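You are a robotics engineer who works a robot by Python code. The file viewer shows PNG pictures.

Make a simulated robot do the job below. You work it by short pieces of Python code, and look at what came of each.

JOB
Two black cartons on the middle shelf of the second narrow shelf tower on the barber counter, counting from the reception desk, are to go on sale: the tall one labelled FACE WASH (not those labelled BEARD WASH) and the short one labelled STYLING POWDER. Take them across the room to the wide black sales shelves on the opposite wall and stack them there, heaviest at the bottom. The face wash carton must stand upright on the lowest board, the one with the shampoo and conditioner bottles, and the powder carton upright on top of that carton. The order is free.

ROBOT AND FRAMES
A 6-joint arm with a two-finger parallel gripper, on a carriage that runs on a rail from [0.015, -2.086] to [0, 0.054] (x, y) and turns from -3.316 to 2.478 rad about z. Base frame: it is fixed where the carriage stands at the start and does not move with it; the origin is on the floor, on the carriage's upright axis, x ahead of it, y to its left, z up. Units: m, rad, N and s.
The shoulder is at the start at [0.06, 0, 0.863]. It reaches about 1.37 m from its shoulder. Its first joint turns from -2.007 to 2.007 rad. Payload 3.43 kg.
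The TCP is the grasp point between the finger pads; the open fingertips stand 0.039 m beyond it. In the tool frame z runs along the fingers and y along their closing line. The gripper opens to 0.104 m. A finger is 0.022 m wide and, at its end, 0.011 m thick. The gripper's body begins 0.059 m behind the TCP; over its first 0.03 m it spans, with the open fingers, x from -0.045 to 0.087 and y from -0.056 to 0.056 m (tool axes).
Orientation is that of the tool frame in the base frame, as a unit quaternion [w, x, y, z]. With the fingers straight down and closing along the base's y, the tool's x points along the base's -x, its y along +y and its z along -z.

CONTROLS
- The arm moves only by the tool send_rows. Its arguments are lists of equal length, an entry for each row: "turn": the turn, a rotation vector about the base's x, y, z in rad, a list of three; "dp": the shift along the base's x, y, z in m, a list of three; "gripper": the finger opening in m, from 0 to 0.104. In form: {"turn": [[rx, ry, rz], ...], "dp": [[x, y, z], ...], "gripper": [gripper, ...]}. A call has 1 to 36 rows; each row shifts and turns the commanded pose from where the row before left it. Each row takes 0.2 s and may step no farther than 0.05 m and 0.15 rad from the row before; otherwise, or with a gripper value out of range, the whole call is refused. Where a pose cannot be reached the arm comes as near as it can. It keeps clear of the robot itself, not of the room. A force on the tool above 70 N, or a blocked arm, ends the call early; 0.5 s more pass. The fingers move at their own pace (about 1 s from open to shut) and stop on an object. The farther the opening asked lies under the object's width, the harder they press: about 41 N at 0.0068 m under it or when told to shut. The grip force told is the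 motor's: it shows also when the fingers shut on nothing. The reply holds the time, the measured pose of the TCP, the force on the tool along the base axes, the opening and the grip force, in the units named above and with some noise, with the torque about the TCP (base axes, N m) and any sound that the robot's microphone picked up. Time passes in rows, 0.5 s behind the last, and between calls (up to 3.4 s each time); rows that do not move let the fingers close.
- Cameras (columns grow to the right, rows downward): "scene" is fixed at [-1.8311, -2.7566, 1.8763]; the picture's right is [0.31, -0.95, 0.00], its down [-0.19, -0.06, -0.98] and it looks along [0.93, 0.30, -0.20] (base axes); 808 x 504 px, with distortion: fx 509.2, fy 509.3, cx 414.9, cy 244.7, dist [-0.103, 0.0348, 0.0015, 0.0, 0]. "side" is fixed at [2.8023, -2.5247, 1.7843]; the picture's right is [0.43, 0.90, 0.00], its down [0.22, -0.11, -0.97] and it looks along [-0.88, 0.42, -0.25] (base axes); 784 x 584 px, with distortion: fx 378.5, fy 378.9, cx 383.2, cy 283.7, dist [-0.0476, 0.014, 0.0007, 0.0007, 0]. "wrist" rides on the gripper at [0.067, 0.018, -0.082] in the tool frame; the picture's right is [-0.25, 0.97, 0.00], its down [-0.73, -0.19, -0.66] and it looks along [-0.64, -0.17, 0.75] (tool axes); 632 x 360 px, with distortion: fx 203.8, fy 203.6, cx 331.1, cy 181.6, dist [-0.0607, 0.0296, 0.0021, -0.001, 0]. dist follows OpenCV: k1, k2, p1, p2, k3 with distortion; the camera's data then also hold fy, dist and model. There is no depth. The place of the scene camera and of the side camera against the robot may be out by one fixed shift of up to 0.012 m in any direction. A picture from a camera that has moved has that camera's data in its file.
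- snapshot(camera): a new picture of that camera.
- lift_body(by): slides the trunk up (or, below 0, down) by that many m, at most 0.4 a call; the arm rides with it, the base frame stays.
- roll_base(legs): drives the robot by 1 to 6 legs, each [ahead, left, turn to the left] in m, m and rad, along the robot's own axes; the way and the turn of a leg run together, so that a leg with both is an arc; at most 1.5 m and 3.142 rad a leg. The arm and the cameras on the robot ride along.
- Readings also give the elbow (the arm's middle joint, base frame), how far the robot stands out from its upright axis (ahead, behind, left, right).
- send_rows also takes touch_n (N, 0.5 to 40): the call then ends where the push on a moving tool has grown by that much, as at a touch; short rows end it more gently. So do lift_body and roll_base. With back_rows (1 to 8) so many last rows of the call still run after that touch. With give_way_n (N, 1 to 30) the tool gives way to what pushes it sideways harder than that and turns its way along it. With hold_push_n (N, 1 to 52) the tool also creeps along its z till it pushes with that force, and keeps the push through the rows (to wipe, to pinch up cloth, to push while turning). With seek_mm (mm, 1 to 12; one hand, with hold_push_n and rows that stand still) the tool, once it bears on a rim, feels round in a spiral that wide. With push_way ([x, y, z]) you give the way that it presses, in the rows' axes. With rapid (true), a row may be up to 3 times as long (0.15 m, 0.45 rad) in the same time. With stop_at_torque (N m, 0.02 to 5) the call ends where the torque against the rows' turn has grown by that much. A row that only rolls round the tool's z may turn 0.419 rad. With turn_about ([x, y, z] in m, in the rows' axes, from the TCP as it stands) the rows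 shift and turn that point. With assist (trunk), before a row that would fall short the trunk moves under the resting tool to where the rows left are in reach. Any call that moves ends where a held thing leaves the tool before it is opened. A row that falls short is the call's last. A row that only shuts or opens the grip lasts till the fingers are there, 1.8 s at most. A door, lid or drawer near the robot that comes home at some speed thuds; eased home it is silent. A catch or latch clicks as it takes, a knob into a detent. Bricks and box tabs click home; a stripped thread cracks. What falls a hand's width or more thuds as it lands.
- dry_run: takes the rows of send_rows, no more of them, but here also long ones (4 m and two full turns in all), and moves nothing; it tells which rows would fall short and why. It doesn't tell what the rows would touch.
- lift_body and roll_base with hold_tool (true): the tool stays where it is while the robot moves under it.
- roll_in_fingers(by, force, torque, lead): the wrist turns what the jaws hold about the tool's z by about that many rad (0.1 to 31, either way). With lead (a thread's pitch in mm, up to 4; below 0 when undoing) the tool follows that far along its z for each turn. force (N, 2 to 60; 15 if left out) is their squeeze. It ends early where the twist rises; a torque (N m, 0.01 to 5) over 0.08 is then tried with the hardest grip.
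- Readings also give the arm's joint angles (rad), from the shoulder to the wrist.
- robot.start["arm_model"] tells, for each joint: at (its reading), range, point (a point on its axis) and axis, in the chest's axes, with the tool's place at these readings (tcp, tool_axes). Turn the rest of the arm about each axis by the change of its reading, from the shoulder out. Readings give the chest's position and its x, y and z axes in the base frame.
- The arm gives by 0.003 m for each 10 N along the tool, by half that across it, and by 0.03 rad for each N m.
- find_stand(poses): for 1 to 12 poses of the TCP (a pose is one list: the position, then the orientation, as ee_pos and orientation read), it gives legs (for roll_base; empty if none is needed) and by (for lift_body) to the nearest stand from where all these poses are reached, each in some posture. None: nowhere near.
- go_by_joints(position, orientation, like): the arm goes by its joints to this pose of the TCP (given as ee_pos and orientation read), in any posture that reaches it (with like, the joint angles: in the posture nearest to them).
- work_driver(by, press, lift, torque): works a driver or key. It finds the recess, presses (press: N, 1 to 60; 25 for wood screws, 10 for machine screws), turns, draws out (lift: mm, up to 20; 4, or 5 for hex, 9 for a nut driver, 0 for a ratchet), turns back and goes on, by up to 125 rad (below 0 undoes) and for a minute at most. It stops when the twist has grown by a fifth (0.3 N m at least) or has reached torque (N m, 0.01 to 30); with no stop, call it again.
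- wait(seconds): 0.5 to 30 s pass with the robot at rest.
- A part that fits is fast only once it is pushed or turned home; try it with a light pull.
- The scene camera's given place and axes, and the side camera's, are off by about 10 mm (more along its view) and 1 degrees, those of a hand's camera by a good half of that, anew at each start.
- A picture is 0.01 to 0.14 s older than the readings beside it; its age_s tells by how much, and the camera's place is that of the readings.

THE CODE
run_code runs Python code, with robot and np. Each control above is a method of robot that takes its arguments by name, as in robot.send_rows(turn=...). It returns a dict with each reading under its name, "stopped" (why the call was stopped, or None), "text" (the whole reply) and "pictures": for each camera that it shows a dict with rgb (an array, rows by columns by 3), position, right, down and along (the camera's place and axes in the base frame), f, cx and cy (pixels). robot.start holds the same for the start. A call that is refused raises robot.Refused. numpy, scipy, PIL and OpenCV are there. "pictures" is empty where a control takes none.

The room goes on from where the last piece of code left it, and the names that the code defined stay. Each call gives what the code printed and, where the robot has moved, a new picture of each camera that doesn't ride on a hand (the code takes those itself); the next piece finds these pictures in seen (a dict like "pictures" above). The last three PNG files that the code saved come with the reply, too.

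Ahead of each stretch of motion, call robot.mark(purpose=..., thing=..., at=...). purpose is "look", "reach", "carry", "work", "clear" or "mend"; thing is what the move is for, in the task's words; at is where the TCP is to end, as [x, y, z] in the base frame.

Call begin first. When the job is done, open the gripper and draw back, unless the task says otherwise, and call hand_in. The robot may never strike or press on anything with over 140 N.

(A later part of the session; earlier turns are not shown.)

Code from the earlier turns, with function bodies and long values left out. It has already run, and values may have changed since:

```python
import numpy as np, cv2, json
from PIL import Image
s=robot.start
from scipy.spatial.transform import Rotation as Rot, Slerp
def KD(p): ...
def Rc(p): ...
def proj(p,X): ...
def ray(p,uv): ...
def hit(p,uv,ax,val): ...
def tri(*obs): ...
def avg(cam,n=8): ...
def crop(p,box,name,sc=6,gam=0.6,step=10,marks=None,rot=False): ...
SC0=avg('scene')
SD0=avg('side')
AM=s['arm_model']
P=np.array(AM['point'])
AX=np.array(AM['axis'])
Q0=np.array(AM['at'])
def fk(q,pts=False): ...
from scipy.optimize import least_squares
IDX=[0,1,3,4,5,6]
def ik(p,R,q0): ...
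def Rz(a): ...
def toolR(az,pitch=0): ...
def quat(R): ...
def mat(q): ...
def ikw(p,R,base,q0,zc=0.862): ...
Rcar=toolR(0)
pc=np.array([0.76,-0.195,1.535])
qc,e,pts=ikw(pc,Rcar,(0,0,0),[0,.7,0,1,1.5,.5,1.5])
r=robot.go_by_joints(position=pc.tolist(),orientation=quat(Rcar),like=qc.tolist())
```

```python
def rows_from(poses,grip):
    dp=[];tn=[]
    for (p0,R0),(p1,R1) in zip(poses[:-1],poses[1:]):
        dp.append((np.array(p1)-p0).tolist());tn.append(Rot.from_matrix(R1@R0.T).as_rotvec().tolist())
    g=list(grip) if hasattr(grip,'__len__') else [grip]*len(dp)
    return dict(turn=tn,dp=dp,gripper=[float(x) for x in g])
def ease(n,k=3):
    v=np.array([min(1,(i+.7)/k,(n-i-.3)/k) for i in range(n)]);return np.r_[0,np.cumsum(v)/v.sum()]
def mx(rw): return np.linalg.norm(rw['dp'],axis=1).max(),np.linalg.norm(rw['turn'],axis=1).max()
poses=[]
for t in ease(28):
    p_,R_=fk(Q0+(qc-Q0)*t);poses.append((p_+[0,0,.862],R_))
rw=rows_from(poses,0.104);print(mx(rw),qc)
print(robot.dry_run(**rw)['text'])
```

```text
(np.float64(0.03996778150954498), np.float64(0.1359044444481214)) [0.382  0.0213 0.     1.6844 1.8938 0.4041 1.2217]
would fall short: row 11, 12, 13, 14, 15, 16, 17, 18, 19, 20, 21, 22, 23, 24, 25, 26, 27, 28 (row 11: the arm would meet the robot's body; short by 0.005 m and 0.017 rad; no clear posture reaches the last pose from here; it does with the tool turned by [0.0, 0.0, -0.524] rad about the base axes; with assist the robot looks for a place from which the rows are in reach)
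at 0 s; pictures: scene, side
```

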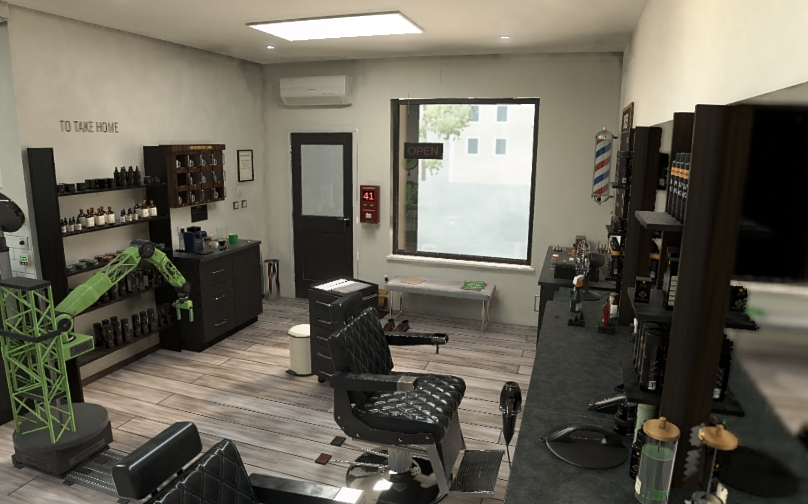

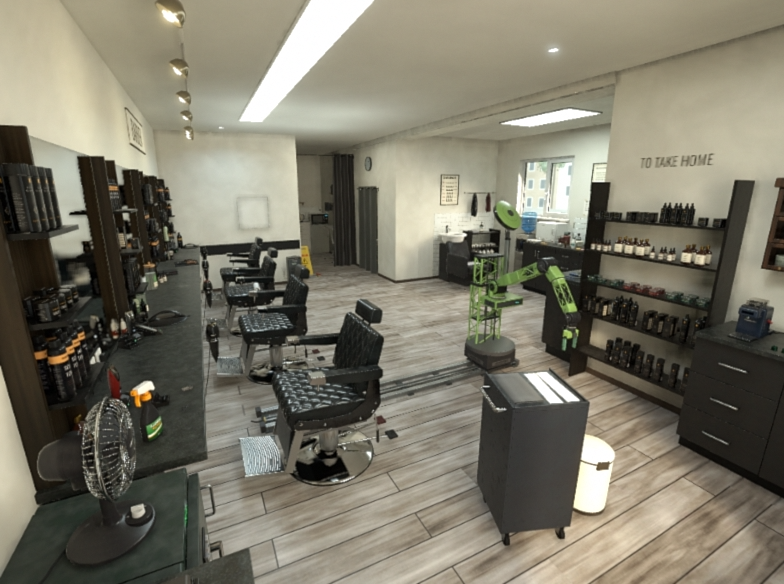

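```python
def jpath(qs,n=12):
    poses=[]
    for a,b in zip(qs[:-1],qs[1:]):
        for t in np.linspace(0,1,n+1)[(1 if poses else 0):]:
            p_,R_=fk(np.array(a)+(np.array(b)-a)*t);poses.append((p_+[0,0,.862],R_))
    return poses
def dr(qs,n=12):
    try: return robot.dry_run(**rows_from(jpath(qs,n),0.104))['text']
    except Exception as e: return 'REF '+str(e)
for j1 in (-0.8,-0.4,-0.2,0,0.1,0.2,0.4,0.8):
    a=Q0.copy();a[0]=j1;b=a.copy();b[1]=0.02
    print(j1,dr([Q0,a,b],10)[:260])
a=Q0.copy();a[4:]=qc[4:];print('wrist only',dr([Q0,a],25))
```

```text
-0.8 would fall short: row 4, 5, 6, 7, 8, 9, 10, 11, 12, 13, 14, 15, 16, 17, 18, 19, 20 (row 4: the arm would meet the robot's body; short by 0.052 m and 0.07 rad; no clear posture reaches the last pose from here; with assist the robot looks for a place from which 
-0.4 would fall short: row 7, 8, 9, 10, 11, 12, 13, 14, 15, 16, 17, 18, 19, 20 (row 7: the arm would meet the robot's body; short by 0.042 m and 0.035 rad; no clear posture reaches the last pose from here; with assist the robot looks for a place from which the rows
-0.2 every row is in reach
0 every row is in reach
0.1 every row is in reach
0.2 would fall short: row 20 (row 20: the arm would meet the robot's body; short by 0.07 m and 0.07 rad; another posture of the arm reaches the last pose; with assist the robot looks for a place from which the rows are in reach)
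0.4 would fall short: row 4, 5, 6, 7, 8, 9, 10, 11, 12, 13, 14, 15, 16, 17, 18, 19, 20 (row 4: the arm would meet the robot's body; short by 0.012 m and 0.017 rad; no clear posture reaches the last pose from here; it does with the tool turned by [-0.279, 0.07, -0.
0.8 would fall short: row 2, 3, 4, 5, 6, 7, 8, 9, 10, 11, 12, 13, 14, 15, 16, 17, 18, 19, 20 (row 2: the arm would meet the robot's body; short by 0.03 m and 0.035 rad; no clear posture reaches the last pose from here; with assist the robot looks for a place from 
wrist only every row is in reach
at 0 s; pictures: scene, side
```

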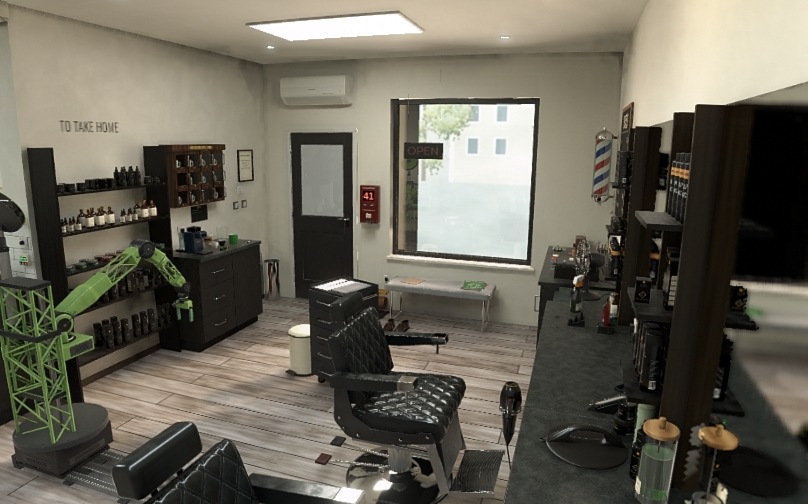

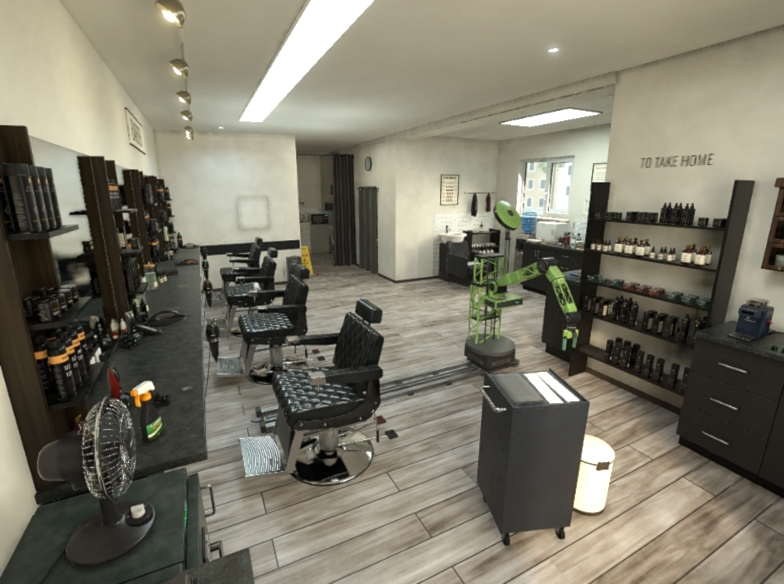

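```python
BT=(0.0145,-2.0,-1.84); BS=(0,0.0,0.39)
RT=toolR(-np.pi/2); RS=toolR(np.pi/2)
q00=[0,.3,0,1.4,1.5,.5,1.5]
qc=ikw([-0.18,-2.76,1.535],RT,BT,q00)[0];print(qc,dr([Q0,qc],25))
for x in (-0.26,-0.18,-0.10):
    for z in (1.52,1.45):
        q=ikw([x,-3.05,z],RT,BT,qc)[0];print(x,z,q,dr([Q0,qc,q],15)[:200])
for p_ in ([0.74,0.45,0.40],[0.74,0.65,0.39],[0.74,0.65,0.5]):
    q=ikw(p_,RS,BS,q00)[0];print(p_,q,dr([Q0,q],25)[:300])
```

```text
[0.0818 0.0157 0.     1.6907 1.9244 0.3754 1.1931] every row is in reach
-0.26 1.52 [0.0518 0.4844 0.     1.0374 1.4243 0.3247 1.7253] every row is in reach
-0.26 1.45 [0.0518 0.4756 0.     1.2049 1.8888 0.3387 1.2351] every row is in reach
-0.18 1.52 [-0.0435  0.4449  0.      1.107   1.4885  0.2266  1.6553] every row is in reach
-0.18 1.45 [-0.0435  0.44    0.      1.2673  2.1054  0.2632  1.0207] every row is in reach
-0.1 1.52 [-0.1432  0.4204  0.      1.1493  1.5612  0.1262  1.5805] every row is in reach
-0.1 1.45 [-0.1431  0.4174  0.      1.3058  2.446   0.1976  0.686 ] every row is in reach
[0.74, 0.45, 0.4] [ 0.0888  1.5041  0.      1.6835  1.8717  1.5845 -0.0439] every row is in reach
[0.74, 0.65, 0.39] [-0.1525  1.5361  0.      1.4701  2.1093  1.5011  0.1161] every row is in reach
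[0.74, 0.65, 0.5] [-0.1525  1.3785  0.      1.6165  2.1086  1.4954  0.1258] every row is in reach
at 0 s; pictures: scene, side
```

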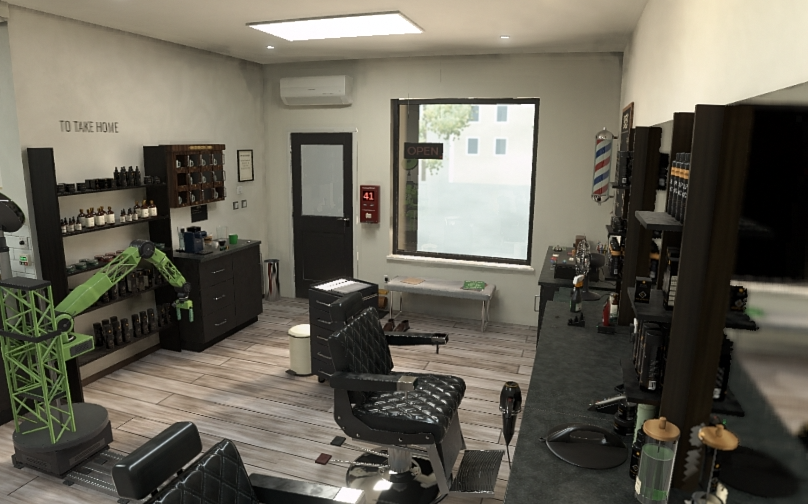

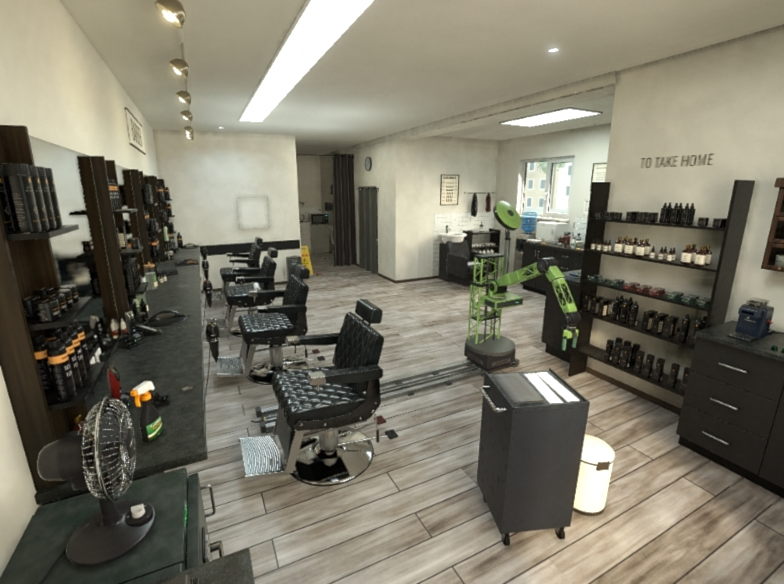

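```python
robot.mark(purpose='reach',thing='face wash carton',at=[-0.18,-2.76,1.535])
poses=[]
for t in ease(28):
    p_,R_=fk(Q0+(qc-Q0)*t);poses.append((p_+[0,0,.862],R_))
rw=rows_from(poses,0.104);print(mx(rw))
r=robot.send_rows(**rw);print(r['text'])
def twist(d,h,th):
    d=Rz(h)[:2,:2].T@np.array(d)
    if abs(th)<1e-6: return [float(d[0]),float(d[1]),0.0]
    a=np.sin(th)/th;b=(1-np.cos(th))/th
    v=np.linalg.solve([[a,-b],[b,a]],d);return [float(v[0]),float(v[1]),float(th)]
if r['stopped'] is None:
    W0=avg('wrist',1)
    leg=twist([0.0063,-0.9],0,-1.84);print(leg)
    r=robot.roll_base(legs=[leg]);print(r['text'])
    crop(W0,(0,0,632,360),'a.png',2,step=50)
```

```text
(np.float64(0.03926116275513675), np.float64(0.12608924831410367))
t: 6.0
ee_pos: [0.7827, 0.0164, 1.5373]
orientation: [-0.094, 0.7, 0.096, 0.701]
ft_force: [0.6, -0.1, 0.5]
wrist_torque: [-0.05, -0.01, -0.01]
gripper_width: 0.1039
grip_force: 0.0
joint angles: [0.079, 0.014, 0.0, 1.689, 1.922, 0.372, 1.192]
elbow: [0.1176, -0.006, 1.5521]
joints allow a turn about the tool's z of: [1.745, -4.189]
trunk travel left (down, up): [-0.478, 0.512]
robot x, y, heading: [0.0011, -0.0031, 0.006]
stands out: [0.838, 0.254, 0.404, 2.317]
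chest position: [0.0002, 0.0002, 0.8619]
chest axes: [[1.0, 0.0, 0.0], [0.0, 1.0, 0.0], [0.0, 0.0, 1.0]]
[0.832413431973335, -0.62469428190498, -1.84]
t: 11.4
ee_pos: [-0.1517, -1.6511, 1.5369]
orientation: [0.49, 0.514, -0.485, 0.51]
ft_force: [0.2, 0.2, -0.3]
wrist_torque: [0.01, -0.02, -0.03]
gripper_width: 0.1039
grip_force: 0.1
joint angles: [0.08, 0.014, 0.0, 1.691, 1.922, 0.374, 1.19]
elbow: [-0.0244, -0.9977, 1.5498]
trunk travel left (down, up): [-0.478, 0.512]
robot x, y, heading: [0.0046, -0.885, -1.793]
stands out: [1.425, 1.169, 0.456, 0.396]
chest position: [0.0061, -0.8843, 0.8627]
chest axes: [[-0.2198, -0.9755, 0.0], [0.9755, -0.2198, -0.0001], [0.0001, 0.0, 1.0]]
cut short: leg 1
at 11 s; pictures: scene, side, a.png
```

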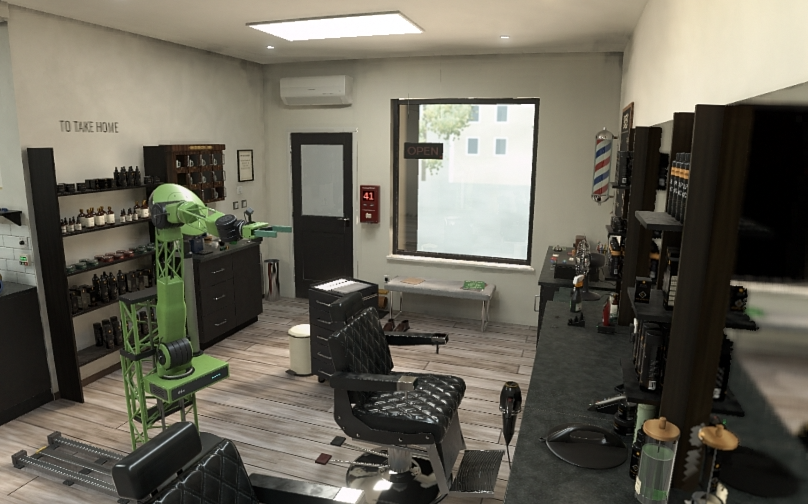

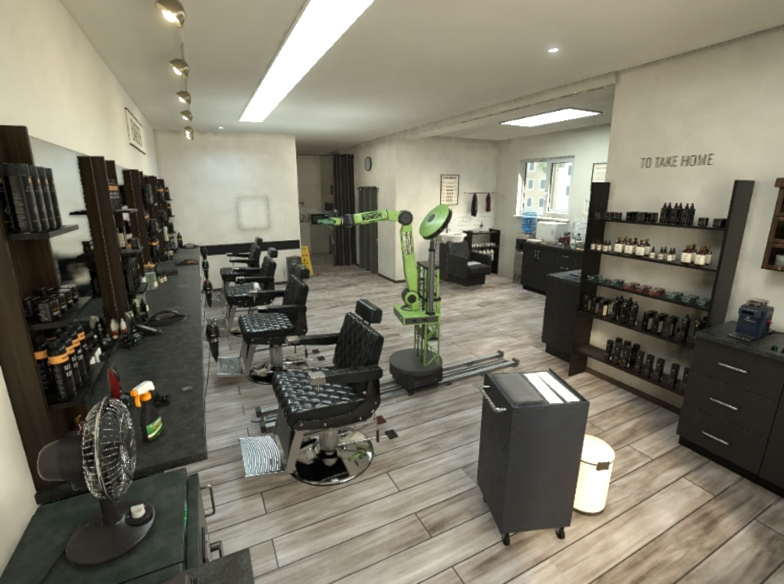

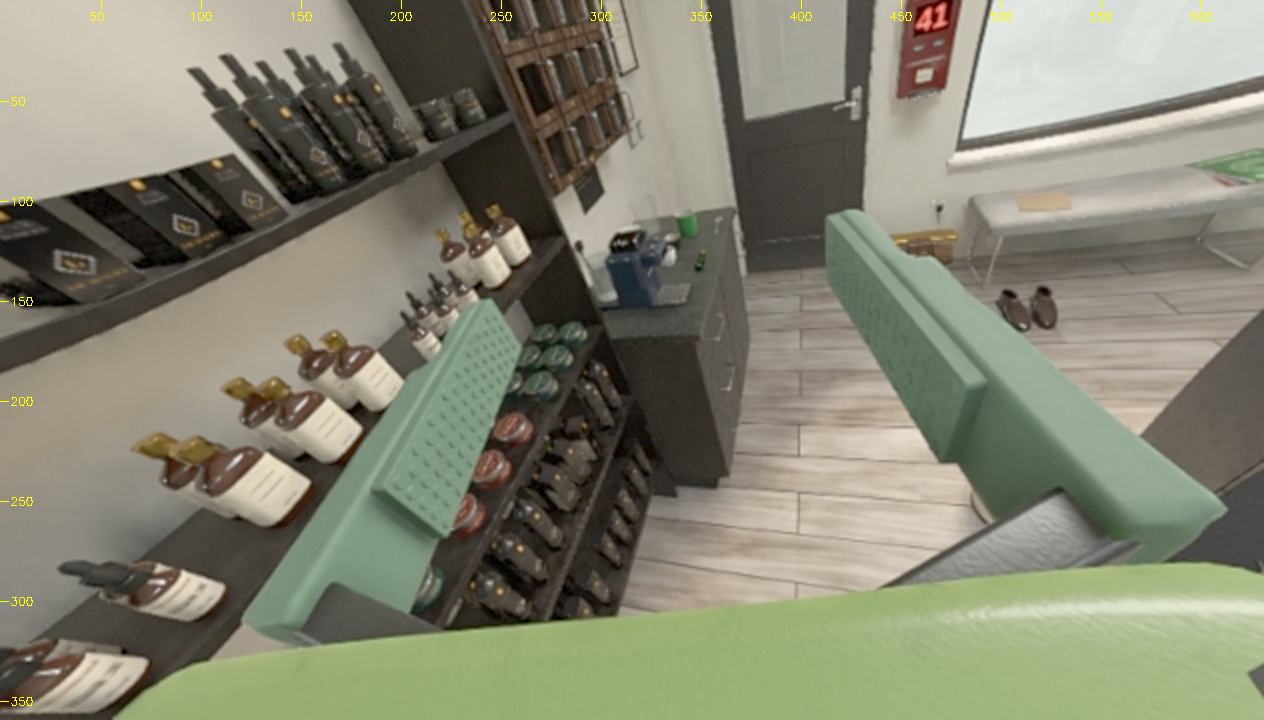

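```python
SC1=seen['scene'];SD1=seen['side'];r1=r
def base(r):
    c=r['chest position'];a=r['chest axes'][0];return (c[0],c[1],float(np.arctan2(a[1],a[0])))
def railx(y): return 0.015*(0.054-y)/2.14
b=base(r)
leg=twist([railx(-2.02)-b[0],-2.02-b[1]],b[2],-1.84-b[2]);print(leg)
r=robot.roll_base(legs=[leg]);print(r['text'])
W1=avg('wrist',6);r2=r
def rect(p,name,az,pitch=0.3,f=600,size=(1100,900),gam=0.6,segs=None):
    z=np.array([np.cos(az)*np.cos(pitch),np.sin(az)*np.cos(pitch),-np.sin(pitch)]);x=np.array([np.sin(az),-np.cos(az),0]);y=np.cross(z,x)
    v=dict(position=np.array(p['position']),right=x,down=y,along=z,f=f,fy=f,cx=size[0]/2,cy=size[1]/2,dist=np.zeros(5))
    U,V=np.meshgrid(np.arange(size[0]),np.arange(size[1]))
    d=((U-v['cx'])/f)[...,None]*x+((V-v['cy'])/f)[...,None]*y+z
    c=d@Rc(p).T;a=c[...,0]/c[...,2];b=c[...,1]/c[...,2];r2=a*a+b*b;k1,k2,p1,p2,_=p['dist']
    k=1+k1*r2+k2*r2*r2
    mxp=(a*k+2*p1*a*b+p2*(r2+2*a*a))*p['f']+p['cx'];myp=(b*k+p1*(r2+2*b*b)+2*p2*a*b)*p['fy']+p['cy']
    mxp[c[...,2]<0.05]=-9
    im=cv2.remap(np.asarray(p['rgb'],np.float32),mxp.astype(np.float32),myp.astype(np.float32),cv2.INTER_LANCZOS4)
    v['rgb']=im.clip(0,255);v['src']=p
    o=((v['rgb']/255)**gam*255).astype(np.uint8).copy()
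    for sg in segs or []:
        uv=proj(v,sg);cv2.line(o,tuple(np.round(uv[0]).astype(int).tolist()),tuple(np.round(uv[1]).astype(int).tolist()),(255,0,0),1)
    Image.fromarray(o).save(name);return v
crop(W1,(0,0,632,360),'a.png',2,step=50)
V1=rect(W1,'b.png',-np.pi/2,0.4,1000)
```

```text
[1.0997253506759295, 0.2841359664981992, -0.04758433943250151]
t: 20.5
ee_pos: [-0.1478, -2.4742, 1.5377]
orientation: [0.49, 0.512, -0.488, 0.51]
ft_force: [-0.7, 0.4, -0.1]
wrist_torque: [-0.01, 0.01, -0.01]
gripper_width: 0.1039
grip_force: 0.0
joint angles: [0.08, 0.014, 0.0, 1.691, 1.922, 0.374, 1.19]
elbow: [-0.0159, -1.8181, 1.5511]
trunk travel left (down, up): [-0.478, 0.512]
robot x, y, heading: [0.0144, -1.7068, -1.796]
stands out: [0.838, 1.968, 0.404, 0.593]
chest position: [0.0125, -1.7074, 0.8637]
chest axes: [[-0.2246, -0.9745, 0.0], [0.9745, -0.2246, 0.0], [0.0, 0.0, 1.0]]
stops so far: 1
stopped in leg 1: the robot was blocked (the scanner: something stands in the base's way); the commanded pose is now the measured one
at 21 s; pictures: scene, side, a.png, b.png
```

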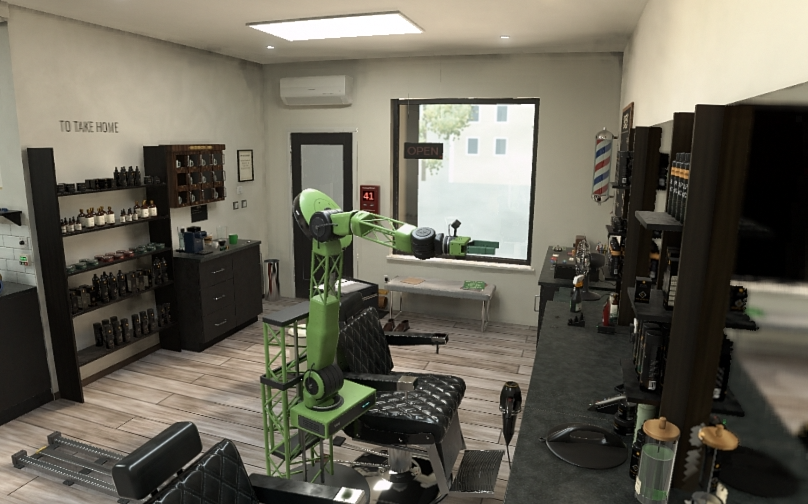

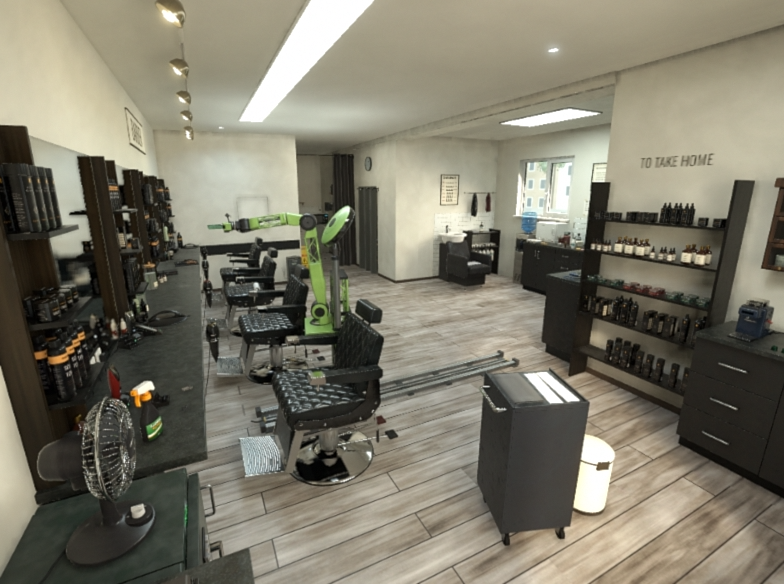

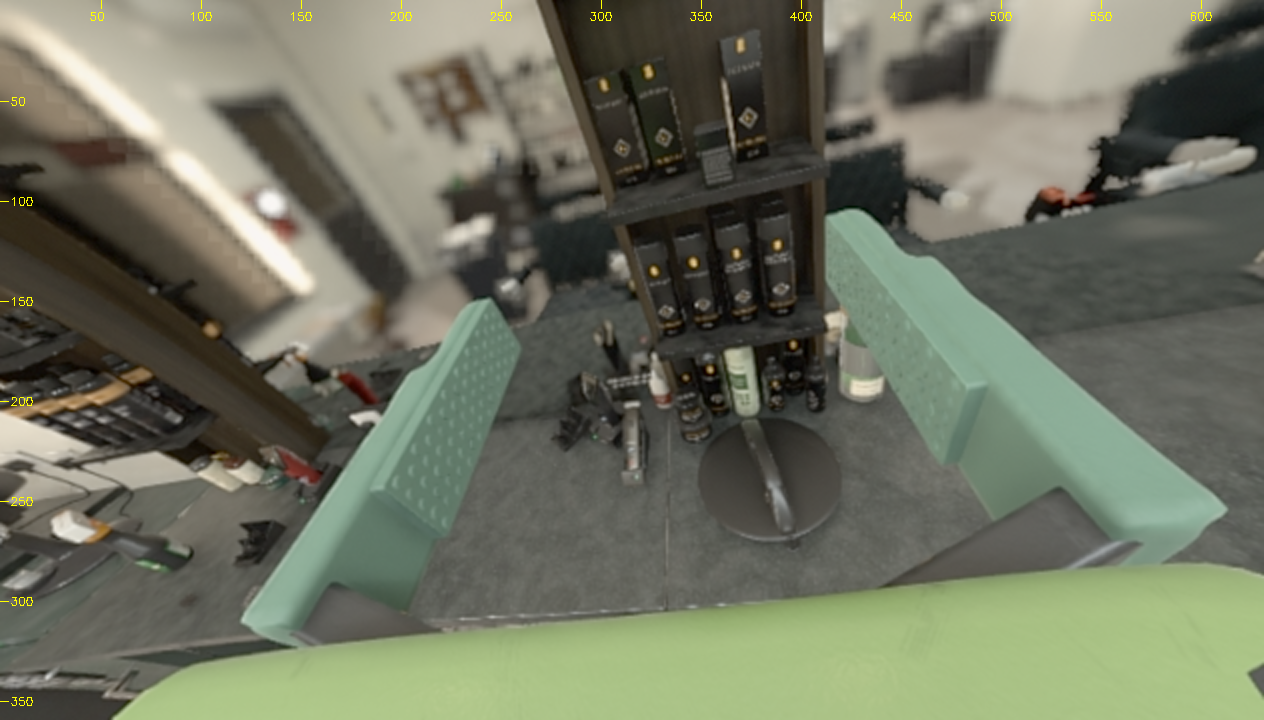

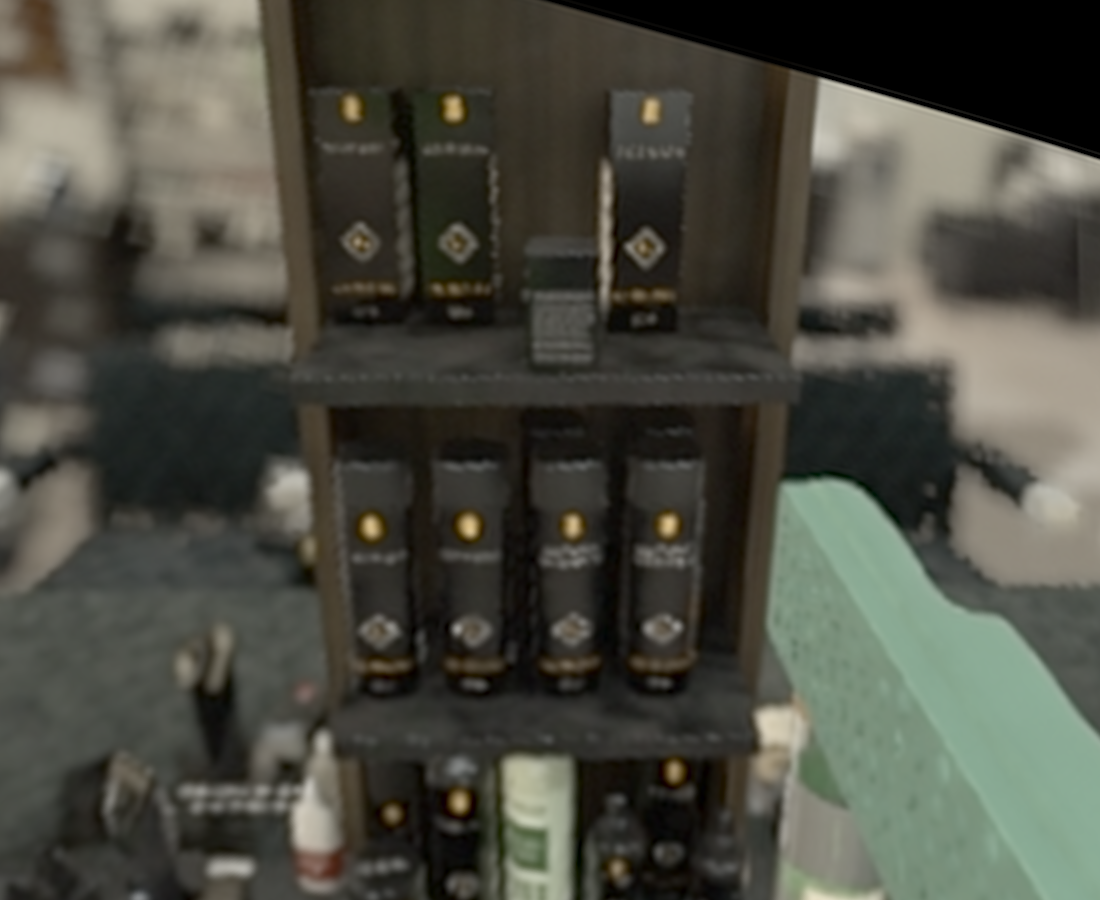

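```python
SC2=avg('scene',6);SD2=avg('side',6)
crop(SC2,(240,280,520,504),'a.png',5,step=20)
crop(SD2,(220,190,420,490),'b.png',4,step=20)
crop(SD1,(300,190,480,410),'c.png',5,step=20)
```

```text
at 21 s; pictures: a.png, b.png, c.png
```

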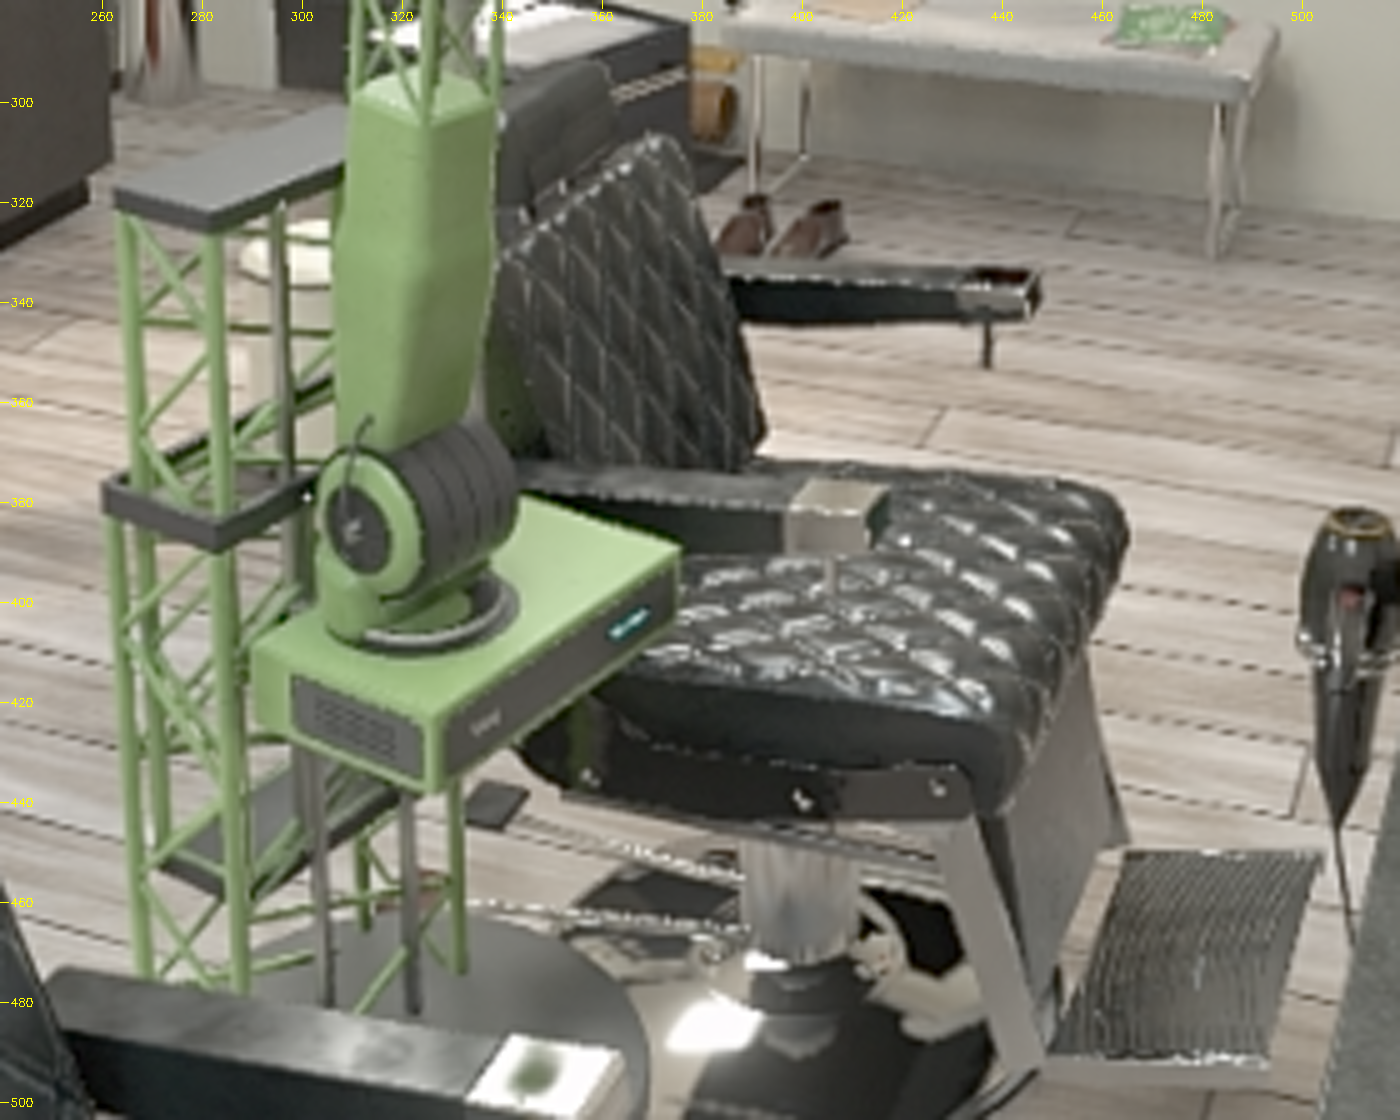

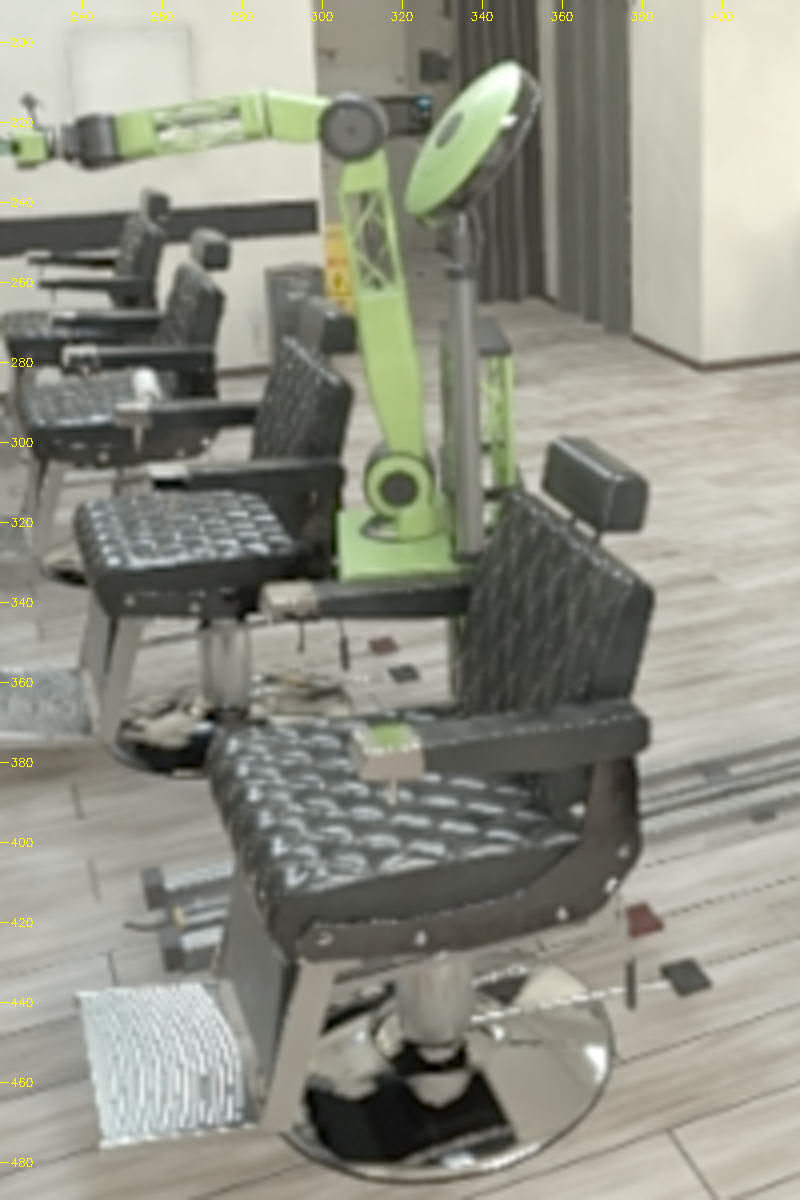

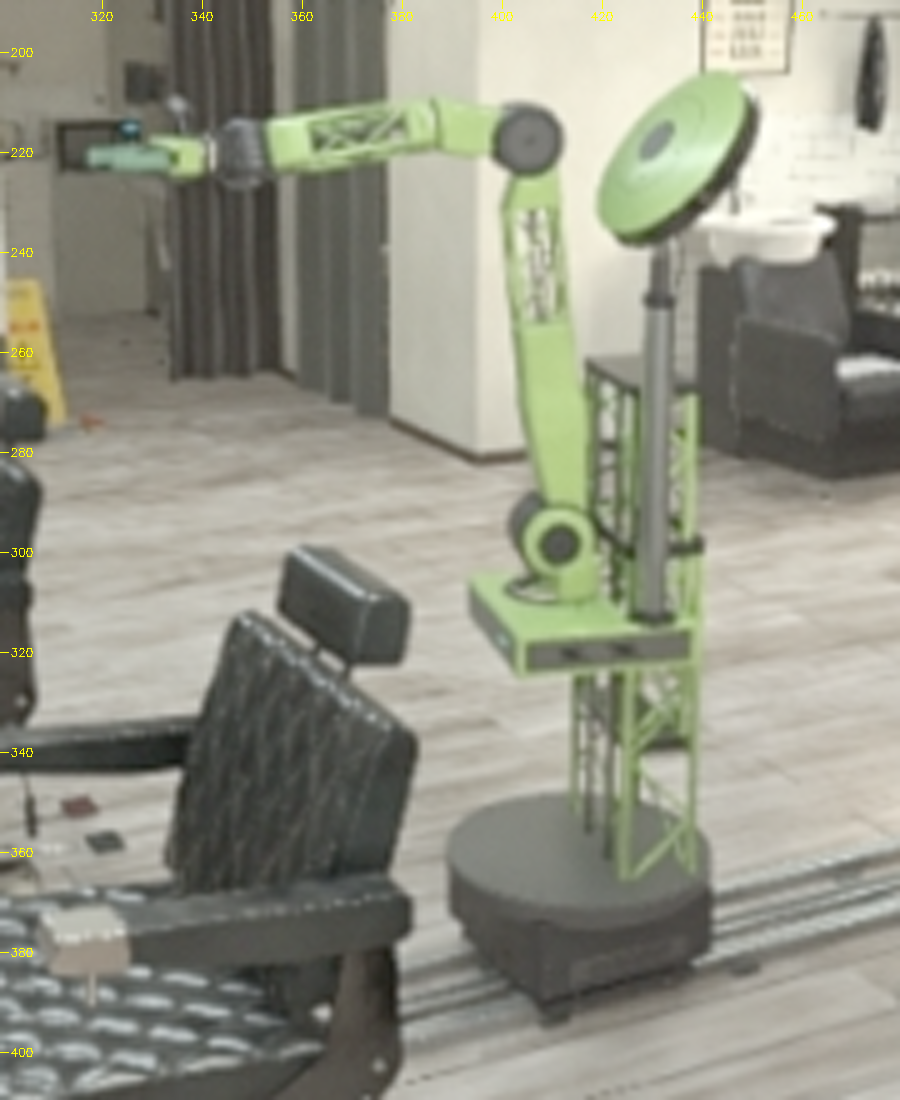

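```python
print('armrest cap top',tri((SC0,(407,378)),(SD0,(292,337))))
print('far armrest cap',tri((SC0,(439,335)),(SD0,(316.5,374))))
print('platform front-left top',tri((SC2,(375.5,389)),(SD2,(304.5,332))))
print('platform front-right top',tri((SC2,(326,423)),(SD2,(304,317))))
print('back top near corner',tri((SC0,(335,333)),(SD0,(349,313))),'far',tri((SC0,(372,308)),(SD0,(380,337))))
B=np.array(r1['chest axes']);c=np.array(r1['chest position'])
for uv in [(402.5,318),(439,315),(393.5,305.5)]: print('plat',B@(hit(SD1,uv,2,0.755)-c))
X=hit(SD1,(402.5,318),2,0.755);print('bottom',hit(SD1,(402.5,324.5),0,X[0]))
for uv in [(331,377),(340,373),(397,381),(413,382),(417,376)]: print('arm',hit(SC0,uv,2,0.75))
crop(SC0,(310,280,480,460),'a.png',6,step=10)
crop(SD0,(260,285,400,440),'b.png',7,step=10)
crop(SC1,(110,330,240,420),'c.png',7,step=10)
```

```text
armrest cap top (array([ 0.2948, -2.0339,  0.7749]), [0.0093, 0.0093])
far armrest cap (array([ 0.8926, -2.027 ,  0.7712]), [0.0081, 0.0081])
platform front-left top (array([ 0.1812, -1.9177,  0.7531]), [0.0097, 0.0097])
platform front-right top (array([-0.1587, -1.8373,  0.7513]), [0.0098, 0.0098])
back top near corner (array([ 0.3622, -1.6272,  0.9216]), [0.0159, 0.0159]) far (array([ 0.8541, -1.6172,  0.9078]), [0.005, 0.005])
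plat [ 0.1906  0.2792 -0.1077]
plat [-0.126   0.2746 -0.1077]
plat [ 0.1794 -0.0629 -0.1077]
bottom [ 0.2365 -1.1308  0.6988]
arm [ 0.2426 -1.6471  0.75  ]
arm [ 0.2979 -1.6692  0.75  ]
arm [ 0.3059 -1.9706  0.75  ]
arm [ 0.3199 -2.0477  0.75  ]
arm [ 0.3879 -2.0461  0.75  ]
at 21 s; pictures: a.png, b.png, c.png
```

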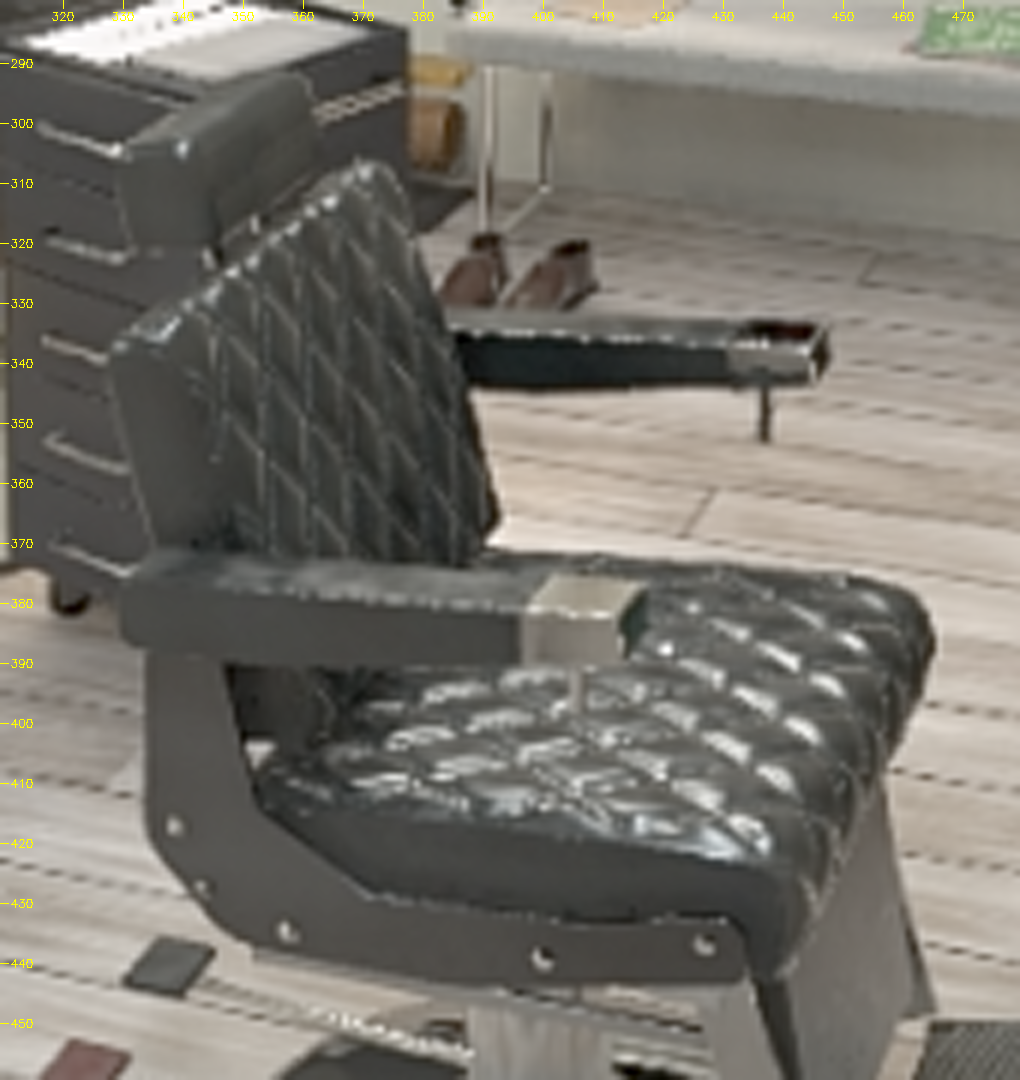

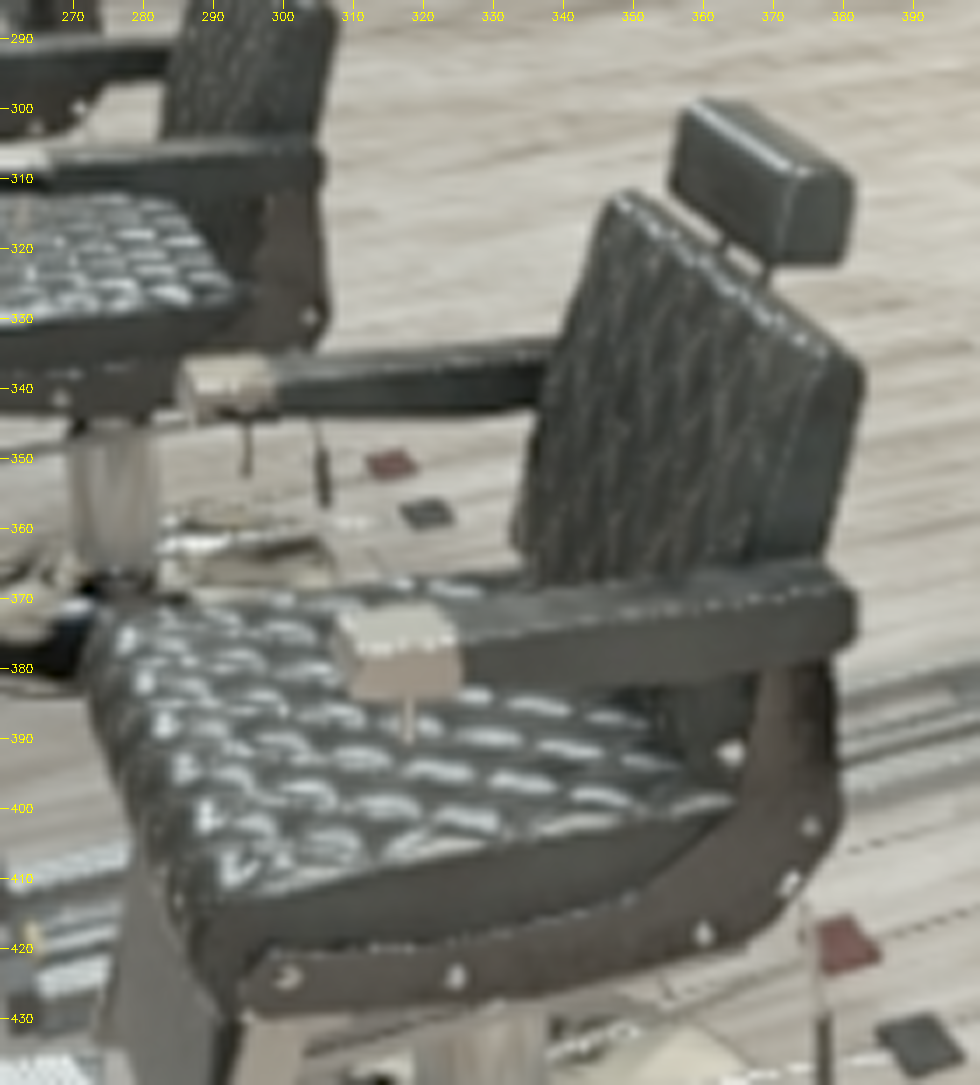

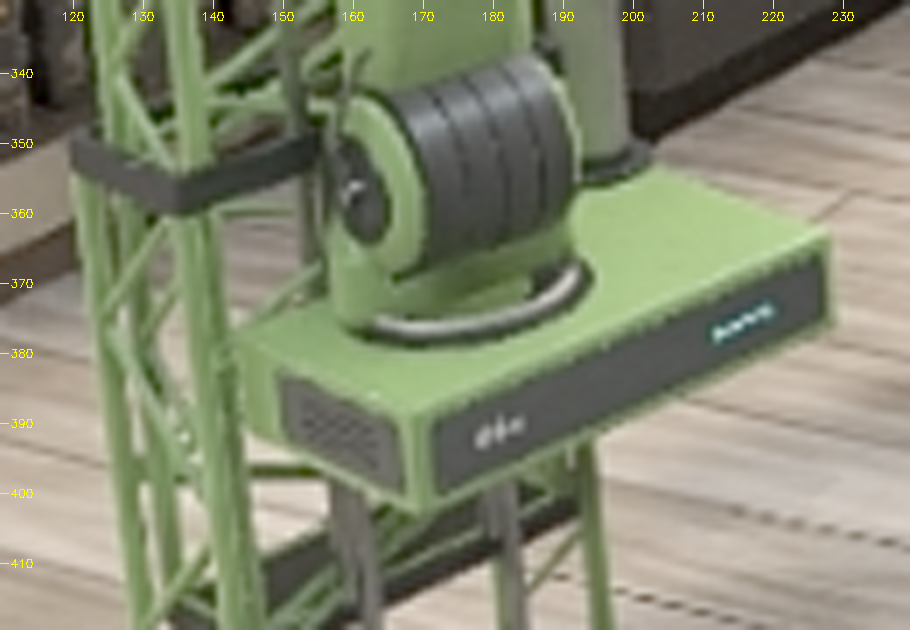

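```python
for dz in (0.13,0.16,0.25):
    print('dz',dz)
    for p_,pt in (([-0.18,-2.76,1.535],0),([-0.24,-3.06,1.52],0),([-0.18,-2.97,1.455],0),([-0.18,-2.97,1.445],0.2)):
        print(p_,ikw(p_,toolR(-np.pi/2,pt),BT,qc,0.862+dz)[0])
    for p_ in ([0.74,0.45,0.42],[0.74,0.65,0.40]):
        q=ikw(p_,RS,BS,q00,0.862+dz)[0]
        b=base(r);B=Rz(b[2]);c=np.array(r['chest position'])
        pp,RR=fk(q)
        print(p_,q,robot.find_stand(poses=[(B@pp+c).tolist()+quat(B@RR)])['text'].replace('\n',' '))
for uv in [(608,331),(676,330),(532,366),(596,366),(292,375),(800,372),(335,323),(400,323),(425,324),(493,324)]: print(uv,hit(V1,uv,2,1.40))
```

```text
dz 0.13
[-0.18, -2.76, 1.535] [0.0818 0.0487 0.     1.9393 2.4066 0.5386 0.66  ]
[-0.24, -3.06, 1.52] [0.0249 0.488  0.     1.3129 2.2162 0.3714 0.8912]
[-0.18, -2.97, 1.455] [-0.0186  0.3631  0.      1.6745  2.6244  0.5255  0.4573]
[-0.18, -2.97, 1.445] [-0.0201  0.3533  0.      1.616   2.2254  0.3096  0.8421]
[0.74, 0.45, 0.42] [ 0.0888  1.6647  0.      1.5035  1.8719  1.5787 -0.0254] legs: [] by: 0.0
[0.74, 0.65, 0.4] [-0.1525  1.717   0.      1.2551  2.107   1.4836  0.1456] legs: [] by: -0.2
dz 0.16
[-0.18, -2.76, 1.535] [0.0819 0.0639 0.     1.9901 2.4741 0.5891 0.5802]
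[-0.24, -3.06, 1.52] [0.0249 0.4955 0.     1.3652 2.3272 0.41   0.7712]
[-0.18, -2.97, 1.455] [-0.0186  0.3798  0.      1.7166  2.6698  0.5772  0.404 ]
[-0.18, -2.97, 1.445] [-0.0201  0.3674  0.      1.6613  2.3562  0.3488  0.7039]
[0.74, 0.45, 0.42] [ 0.0888  1.7095  0.      1.4464  1.872   1.5751 -0.0137] legs: [] by: -0.1
[0.74, 0.65, 0.4] [-0.1525  1.765   0.      1.1896  2.1056  1.4747  0.1607] legs: [] by: -0.2
dz 0.25
[-0.18, -2.76, 1.535] [0.0819 0.1277 0.     2.1291 2.6174 0.7575 0.3977]
[-0.24, -3.06, 1.52] [0.0249 0.5325 0.     1.499  2.5435 0.5409 0.5286]
[-0.18, -2.97, 1.455] [-0.0186  0.4436  0.      1.8259  2.7629  0.7351  0.2871]
[-0.18, -2.97, 1.445] [-0.0201  0.4233  0.      1.7798  2.5994  0.4874  0.4387]
[0.74, 0.45, 0.42] [0.0888 1.8495 0.     1.2492 1.8718 1.5581 0.041 ] legs: [] by: -0.1
[0.74, 0.65, 0.4] [-0.1525  1.9221  0.      0.9496  2.0972  1.4328  0.2326] legs: [] by: -0.3
(608, 331) [-0.2117 -3.0997  1.4   ]
(676, 330) [-0.2617 -3.1023  1.4   ]
(532, 366) [-0.1574 -3.0176  1.4   ]
(596, 366) [-0.1994 -3.0176  1.4   ]
(292, 375) [-0.0043 -2.9991  1.4   ]
(800, 372) [-0.3304 -3.0052  1.4   ]
(335, 323) [-0.0076 -3.1212  1.4   ]
(400, 323) [-0.0564 -3.1212  1.4   ]
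(425, 324) [-0.0756 -3.1184  1.4   ]
(493, 324) [-0.1265 -3.1184  1.4   ]
at 21 s; pictures: scene, side
```

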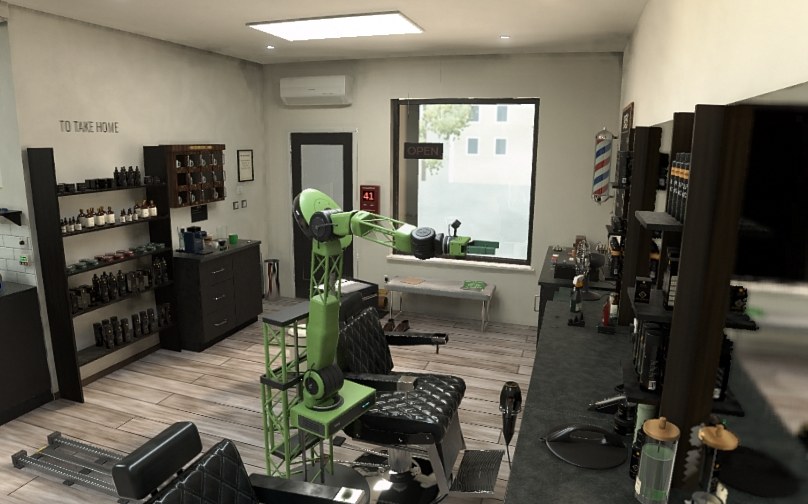

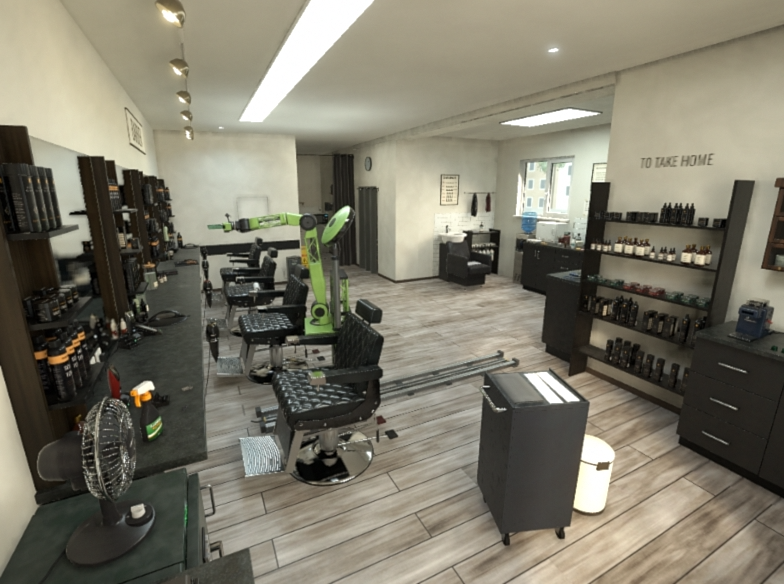

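```python
robot.mark(purpose='reach',thing='face wash carton',at=[-0.20,-2.76,1.535])
r=robot.lift_body(by=0.16,hold_tool=True);print(r['text'])
if r['stopped'] is None:
    b=base(r)
    leg=twist([railx(-2.01)-b[0],-2.01-b[1]],b[2],-1.87-b[2]);print(leg)
    r=robot.roll_base(legs=[leg]);print(r['text'])
W2=avg('wrist',6);r3=r
crop(W2,(0,0,632,360),'a.png',2,step=50)
V2=rect(W2,'b.png',-np.pi/2,0.4,1000)
```

```text
t: 23.5
ee_pos: [-0.1478, -2.4743, 1.5354]
orientation: [0.49, 0.513, -0.487, 0.51]
ft_force: [0.8, 0.1, 0.1]
wrist_torque: [0.02, -0.03, 0.02]
gripper_width: 0.1039
grip_force: 0.0
joint angles: [0.08, 0.061, 0.0, 1.993, 2.475, 0.59, 0.574]
elbow: [-0.0291, -1.8505, 1.7081]
trunk travel left (down, up): [-0.638, 0.352]
robot x, y, heading: [0.0144, -1.7068, -1.796]
stands out: [0.838, 1.968, 0.404, 0.593]
chest position: [0.0134, -1.7076, 1.0227]
chest axes: [[-0.2246, -0.9745, 0.0], [0.9745, -0.2246, 0.0], [0.0, 0.0, 1.0]]
stops so far: 1
[0.2917994837318165, 0.07962554989871184, -0.07268213865077566]
t: 25.8
ee_pos: [-0.1976, -2.771, 1.5374]
orientation: [0.507, 0.495, -0.504, 0.493]
ft_force: [0.1, 0.1, -0.6]
wrist_torque: [0.02, 0.02, -0.02]
gripper_width: 0.1039
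grip_force: 0.0
joint angles: [0.08, 0.061, 0.0, 1.991, 2.473, 0.588, 0.576]
elbow: [-0.0351, -2.1577, 1.7059]
trunk travel left (down, up): [-0.638, 0.352]
robot x, y, heading: [0.0164, -2.02, -1.861]
stands out: [0.838, 2.239, 0.403, 0.808]
chest position: [0.0147, -2.0165, 1.0226]
chest axes: [[-0.2886, -0.9575, -0.0001], [0.9575, -0.2886, 0.0001], [-0.0001, 0.0, 1.0]]
stops so far: 1
at 26 s; pictures: scene, side, a.png, b.png
```

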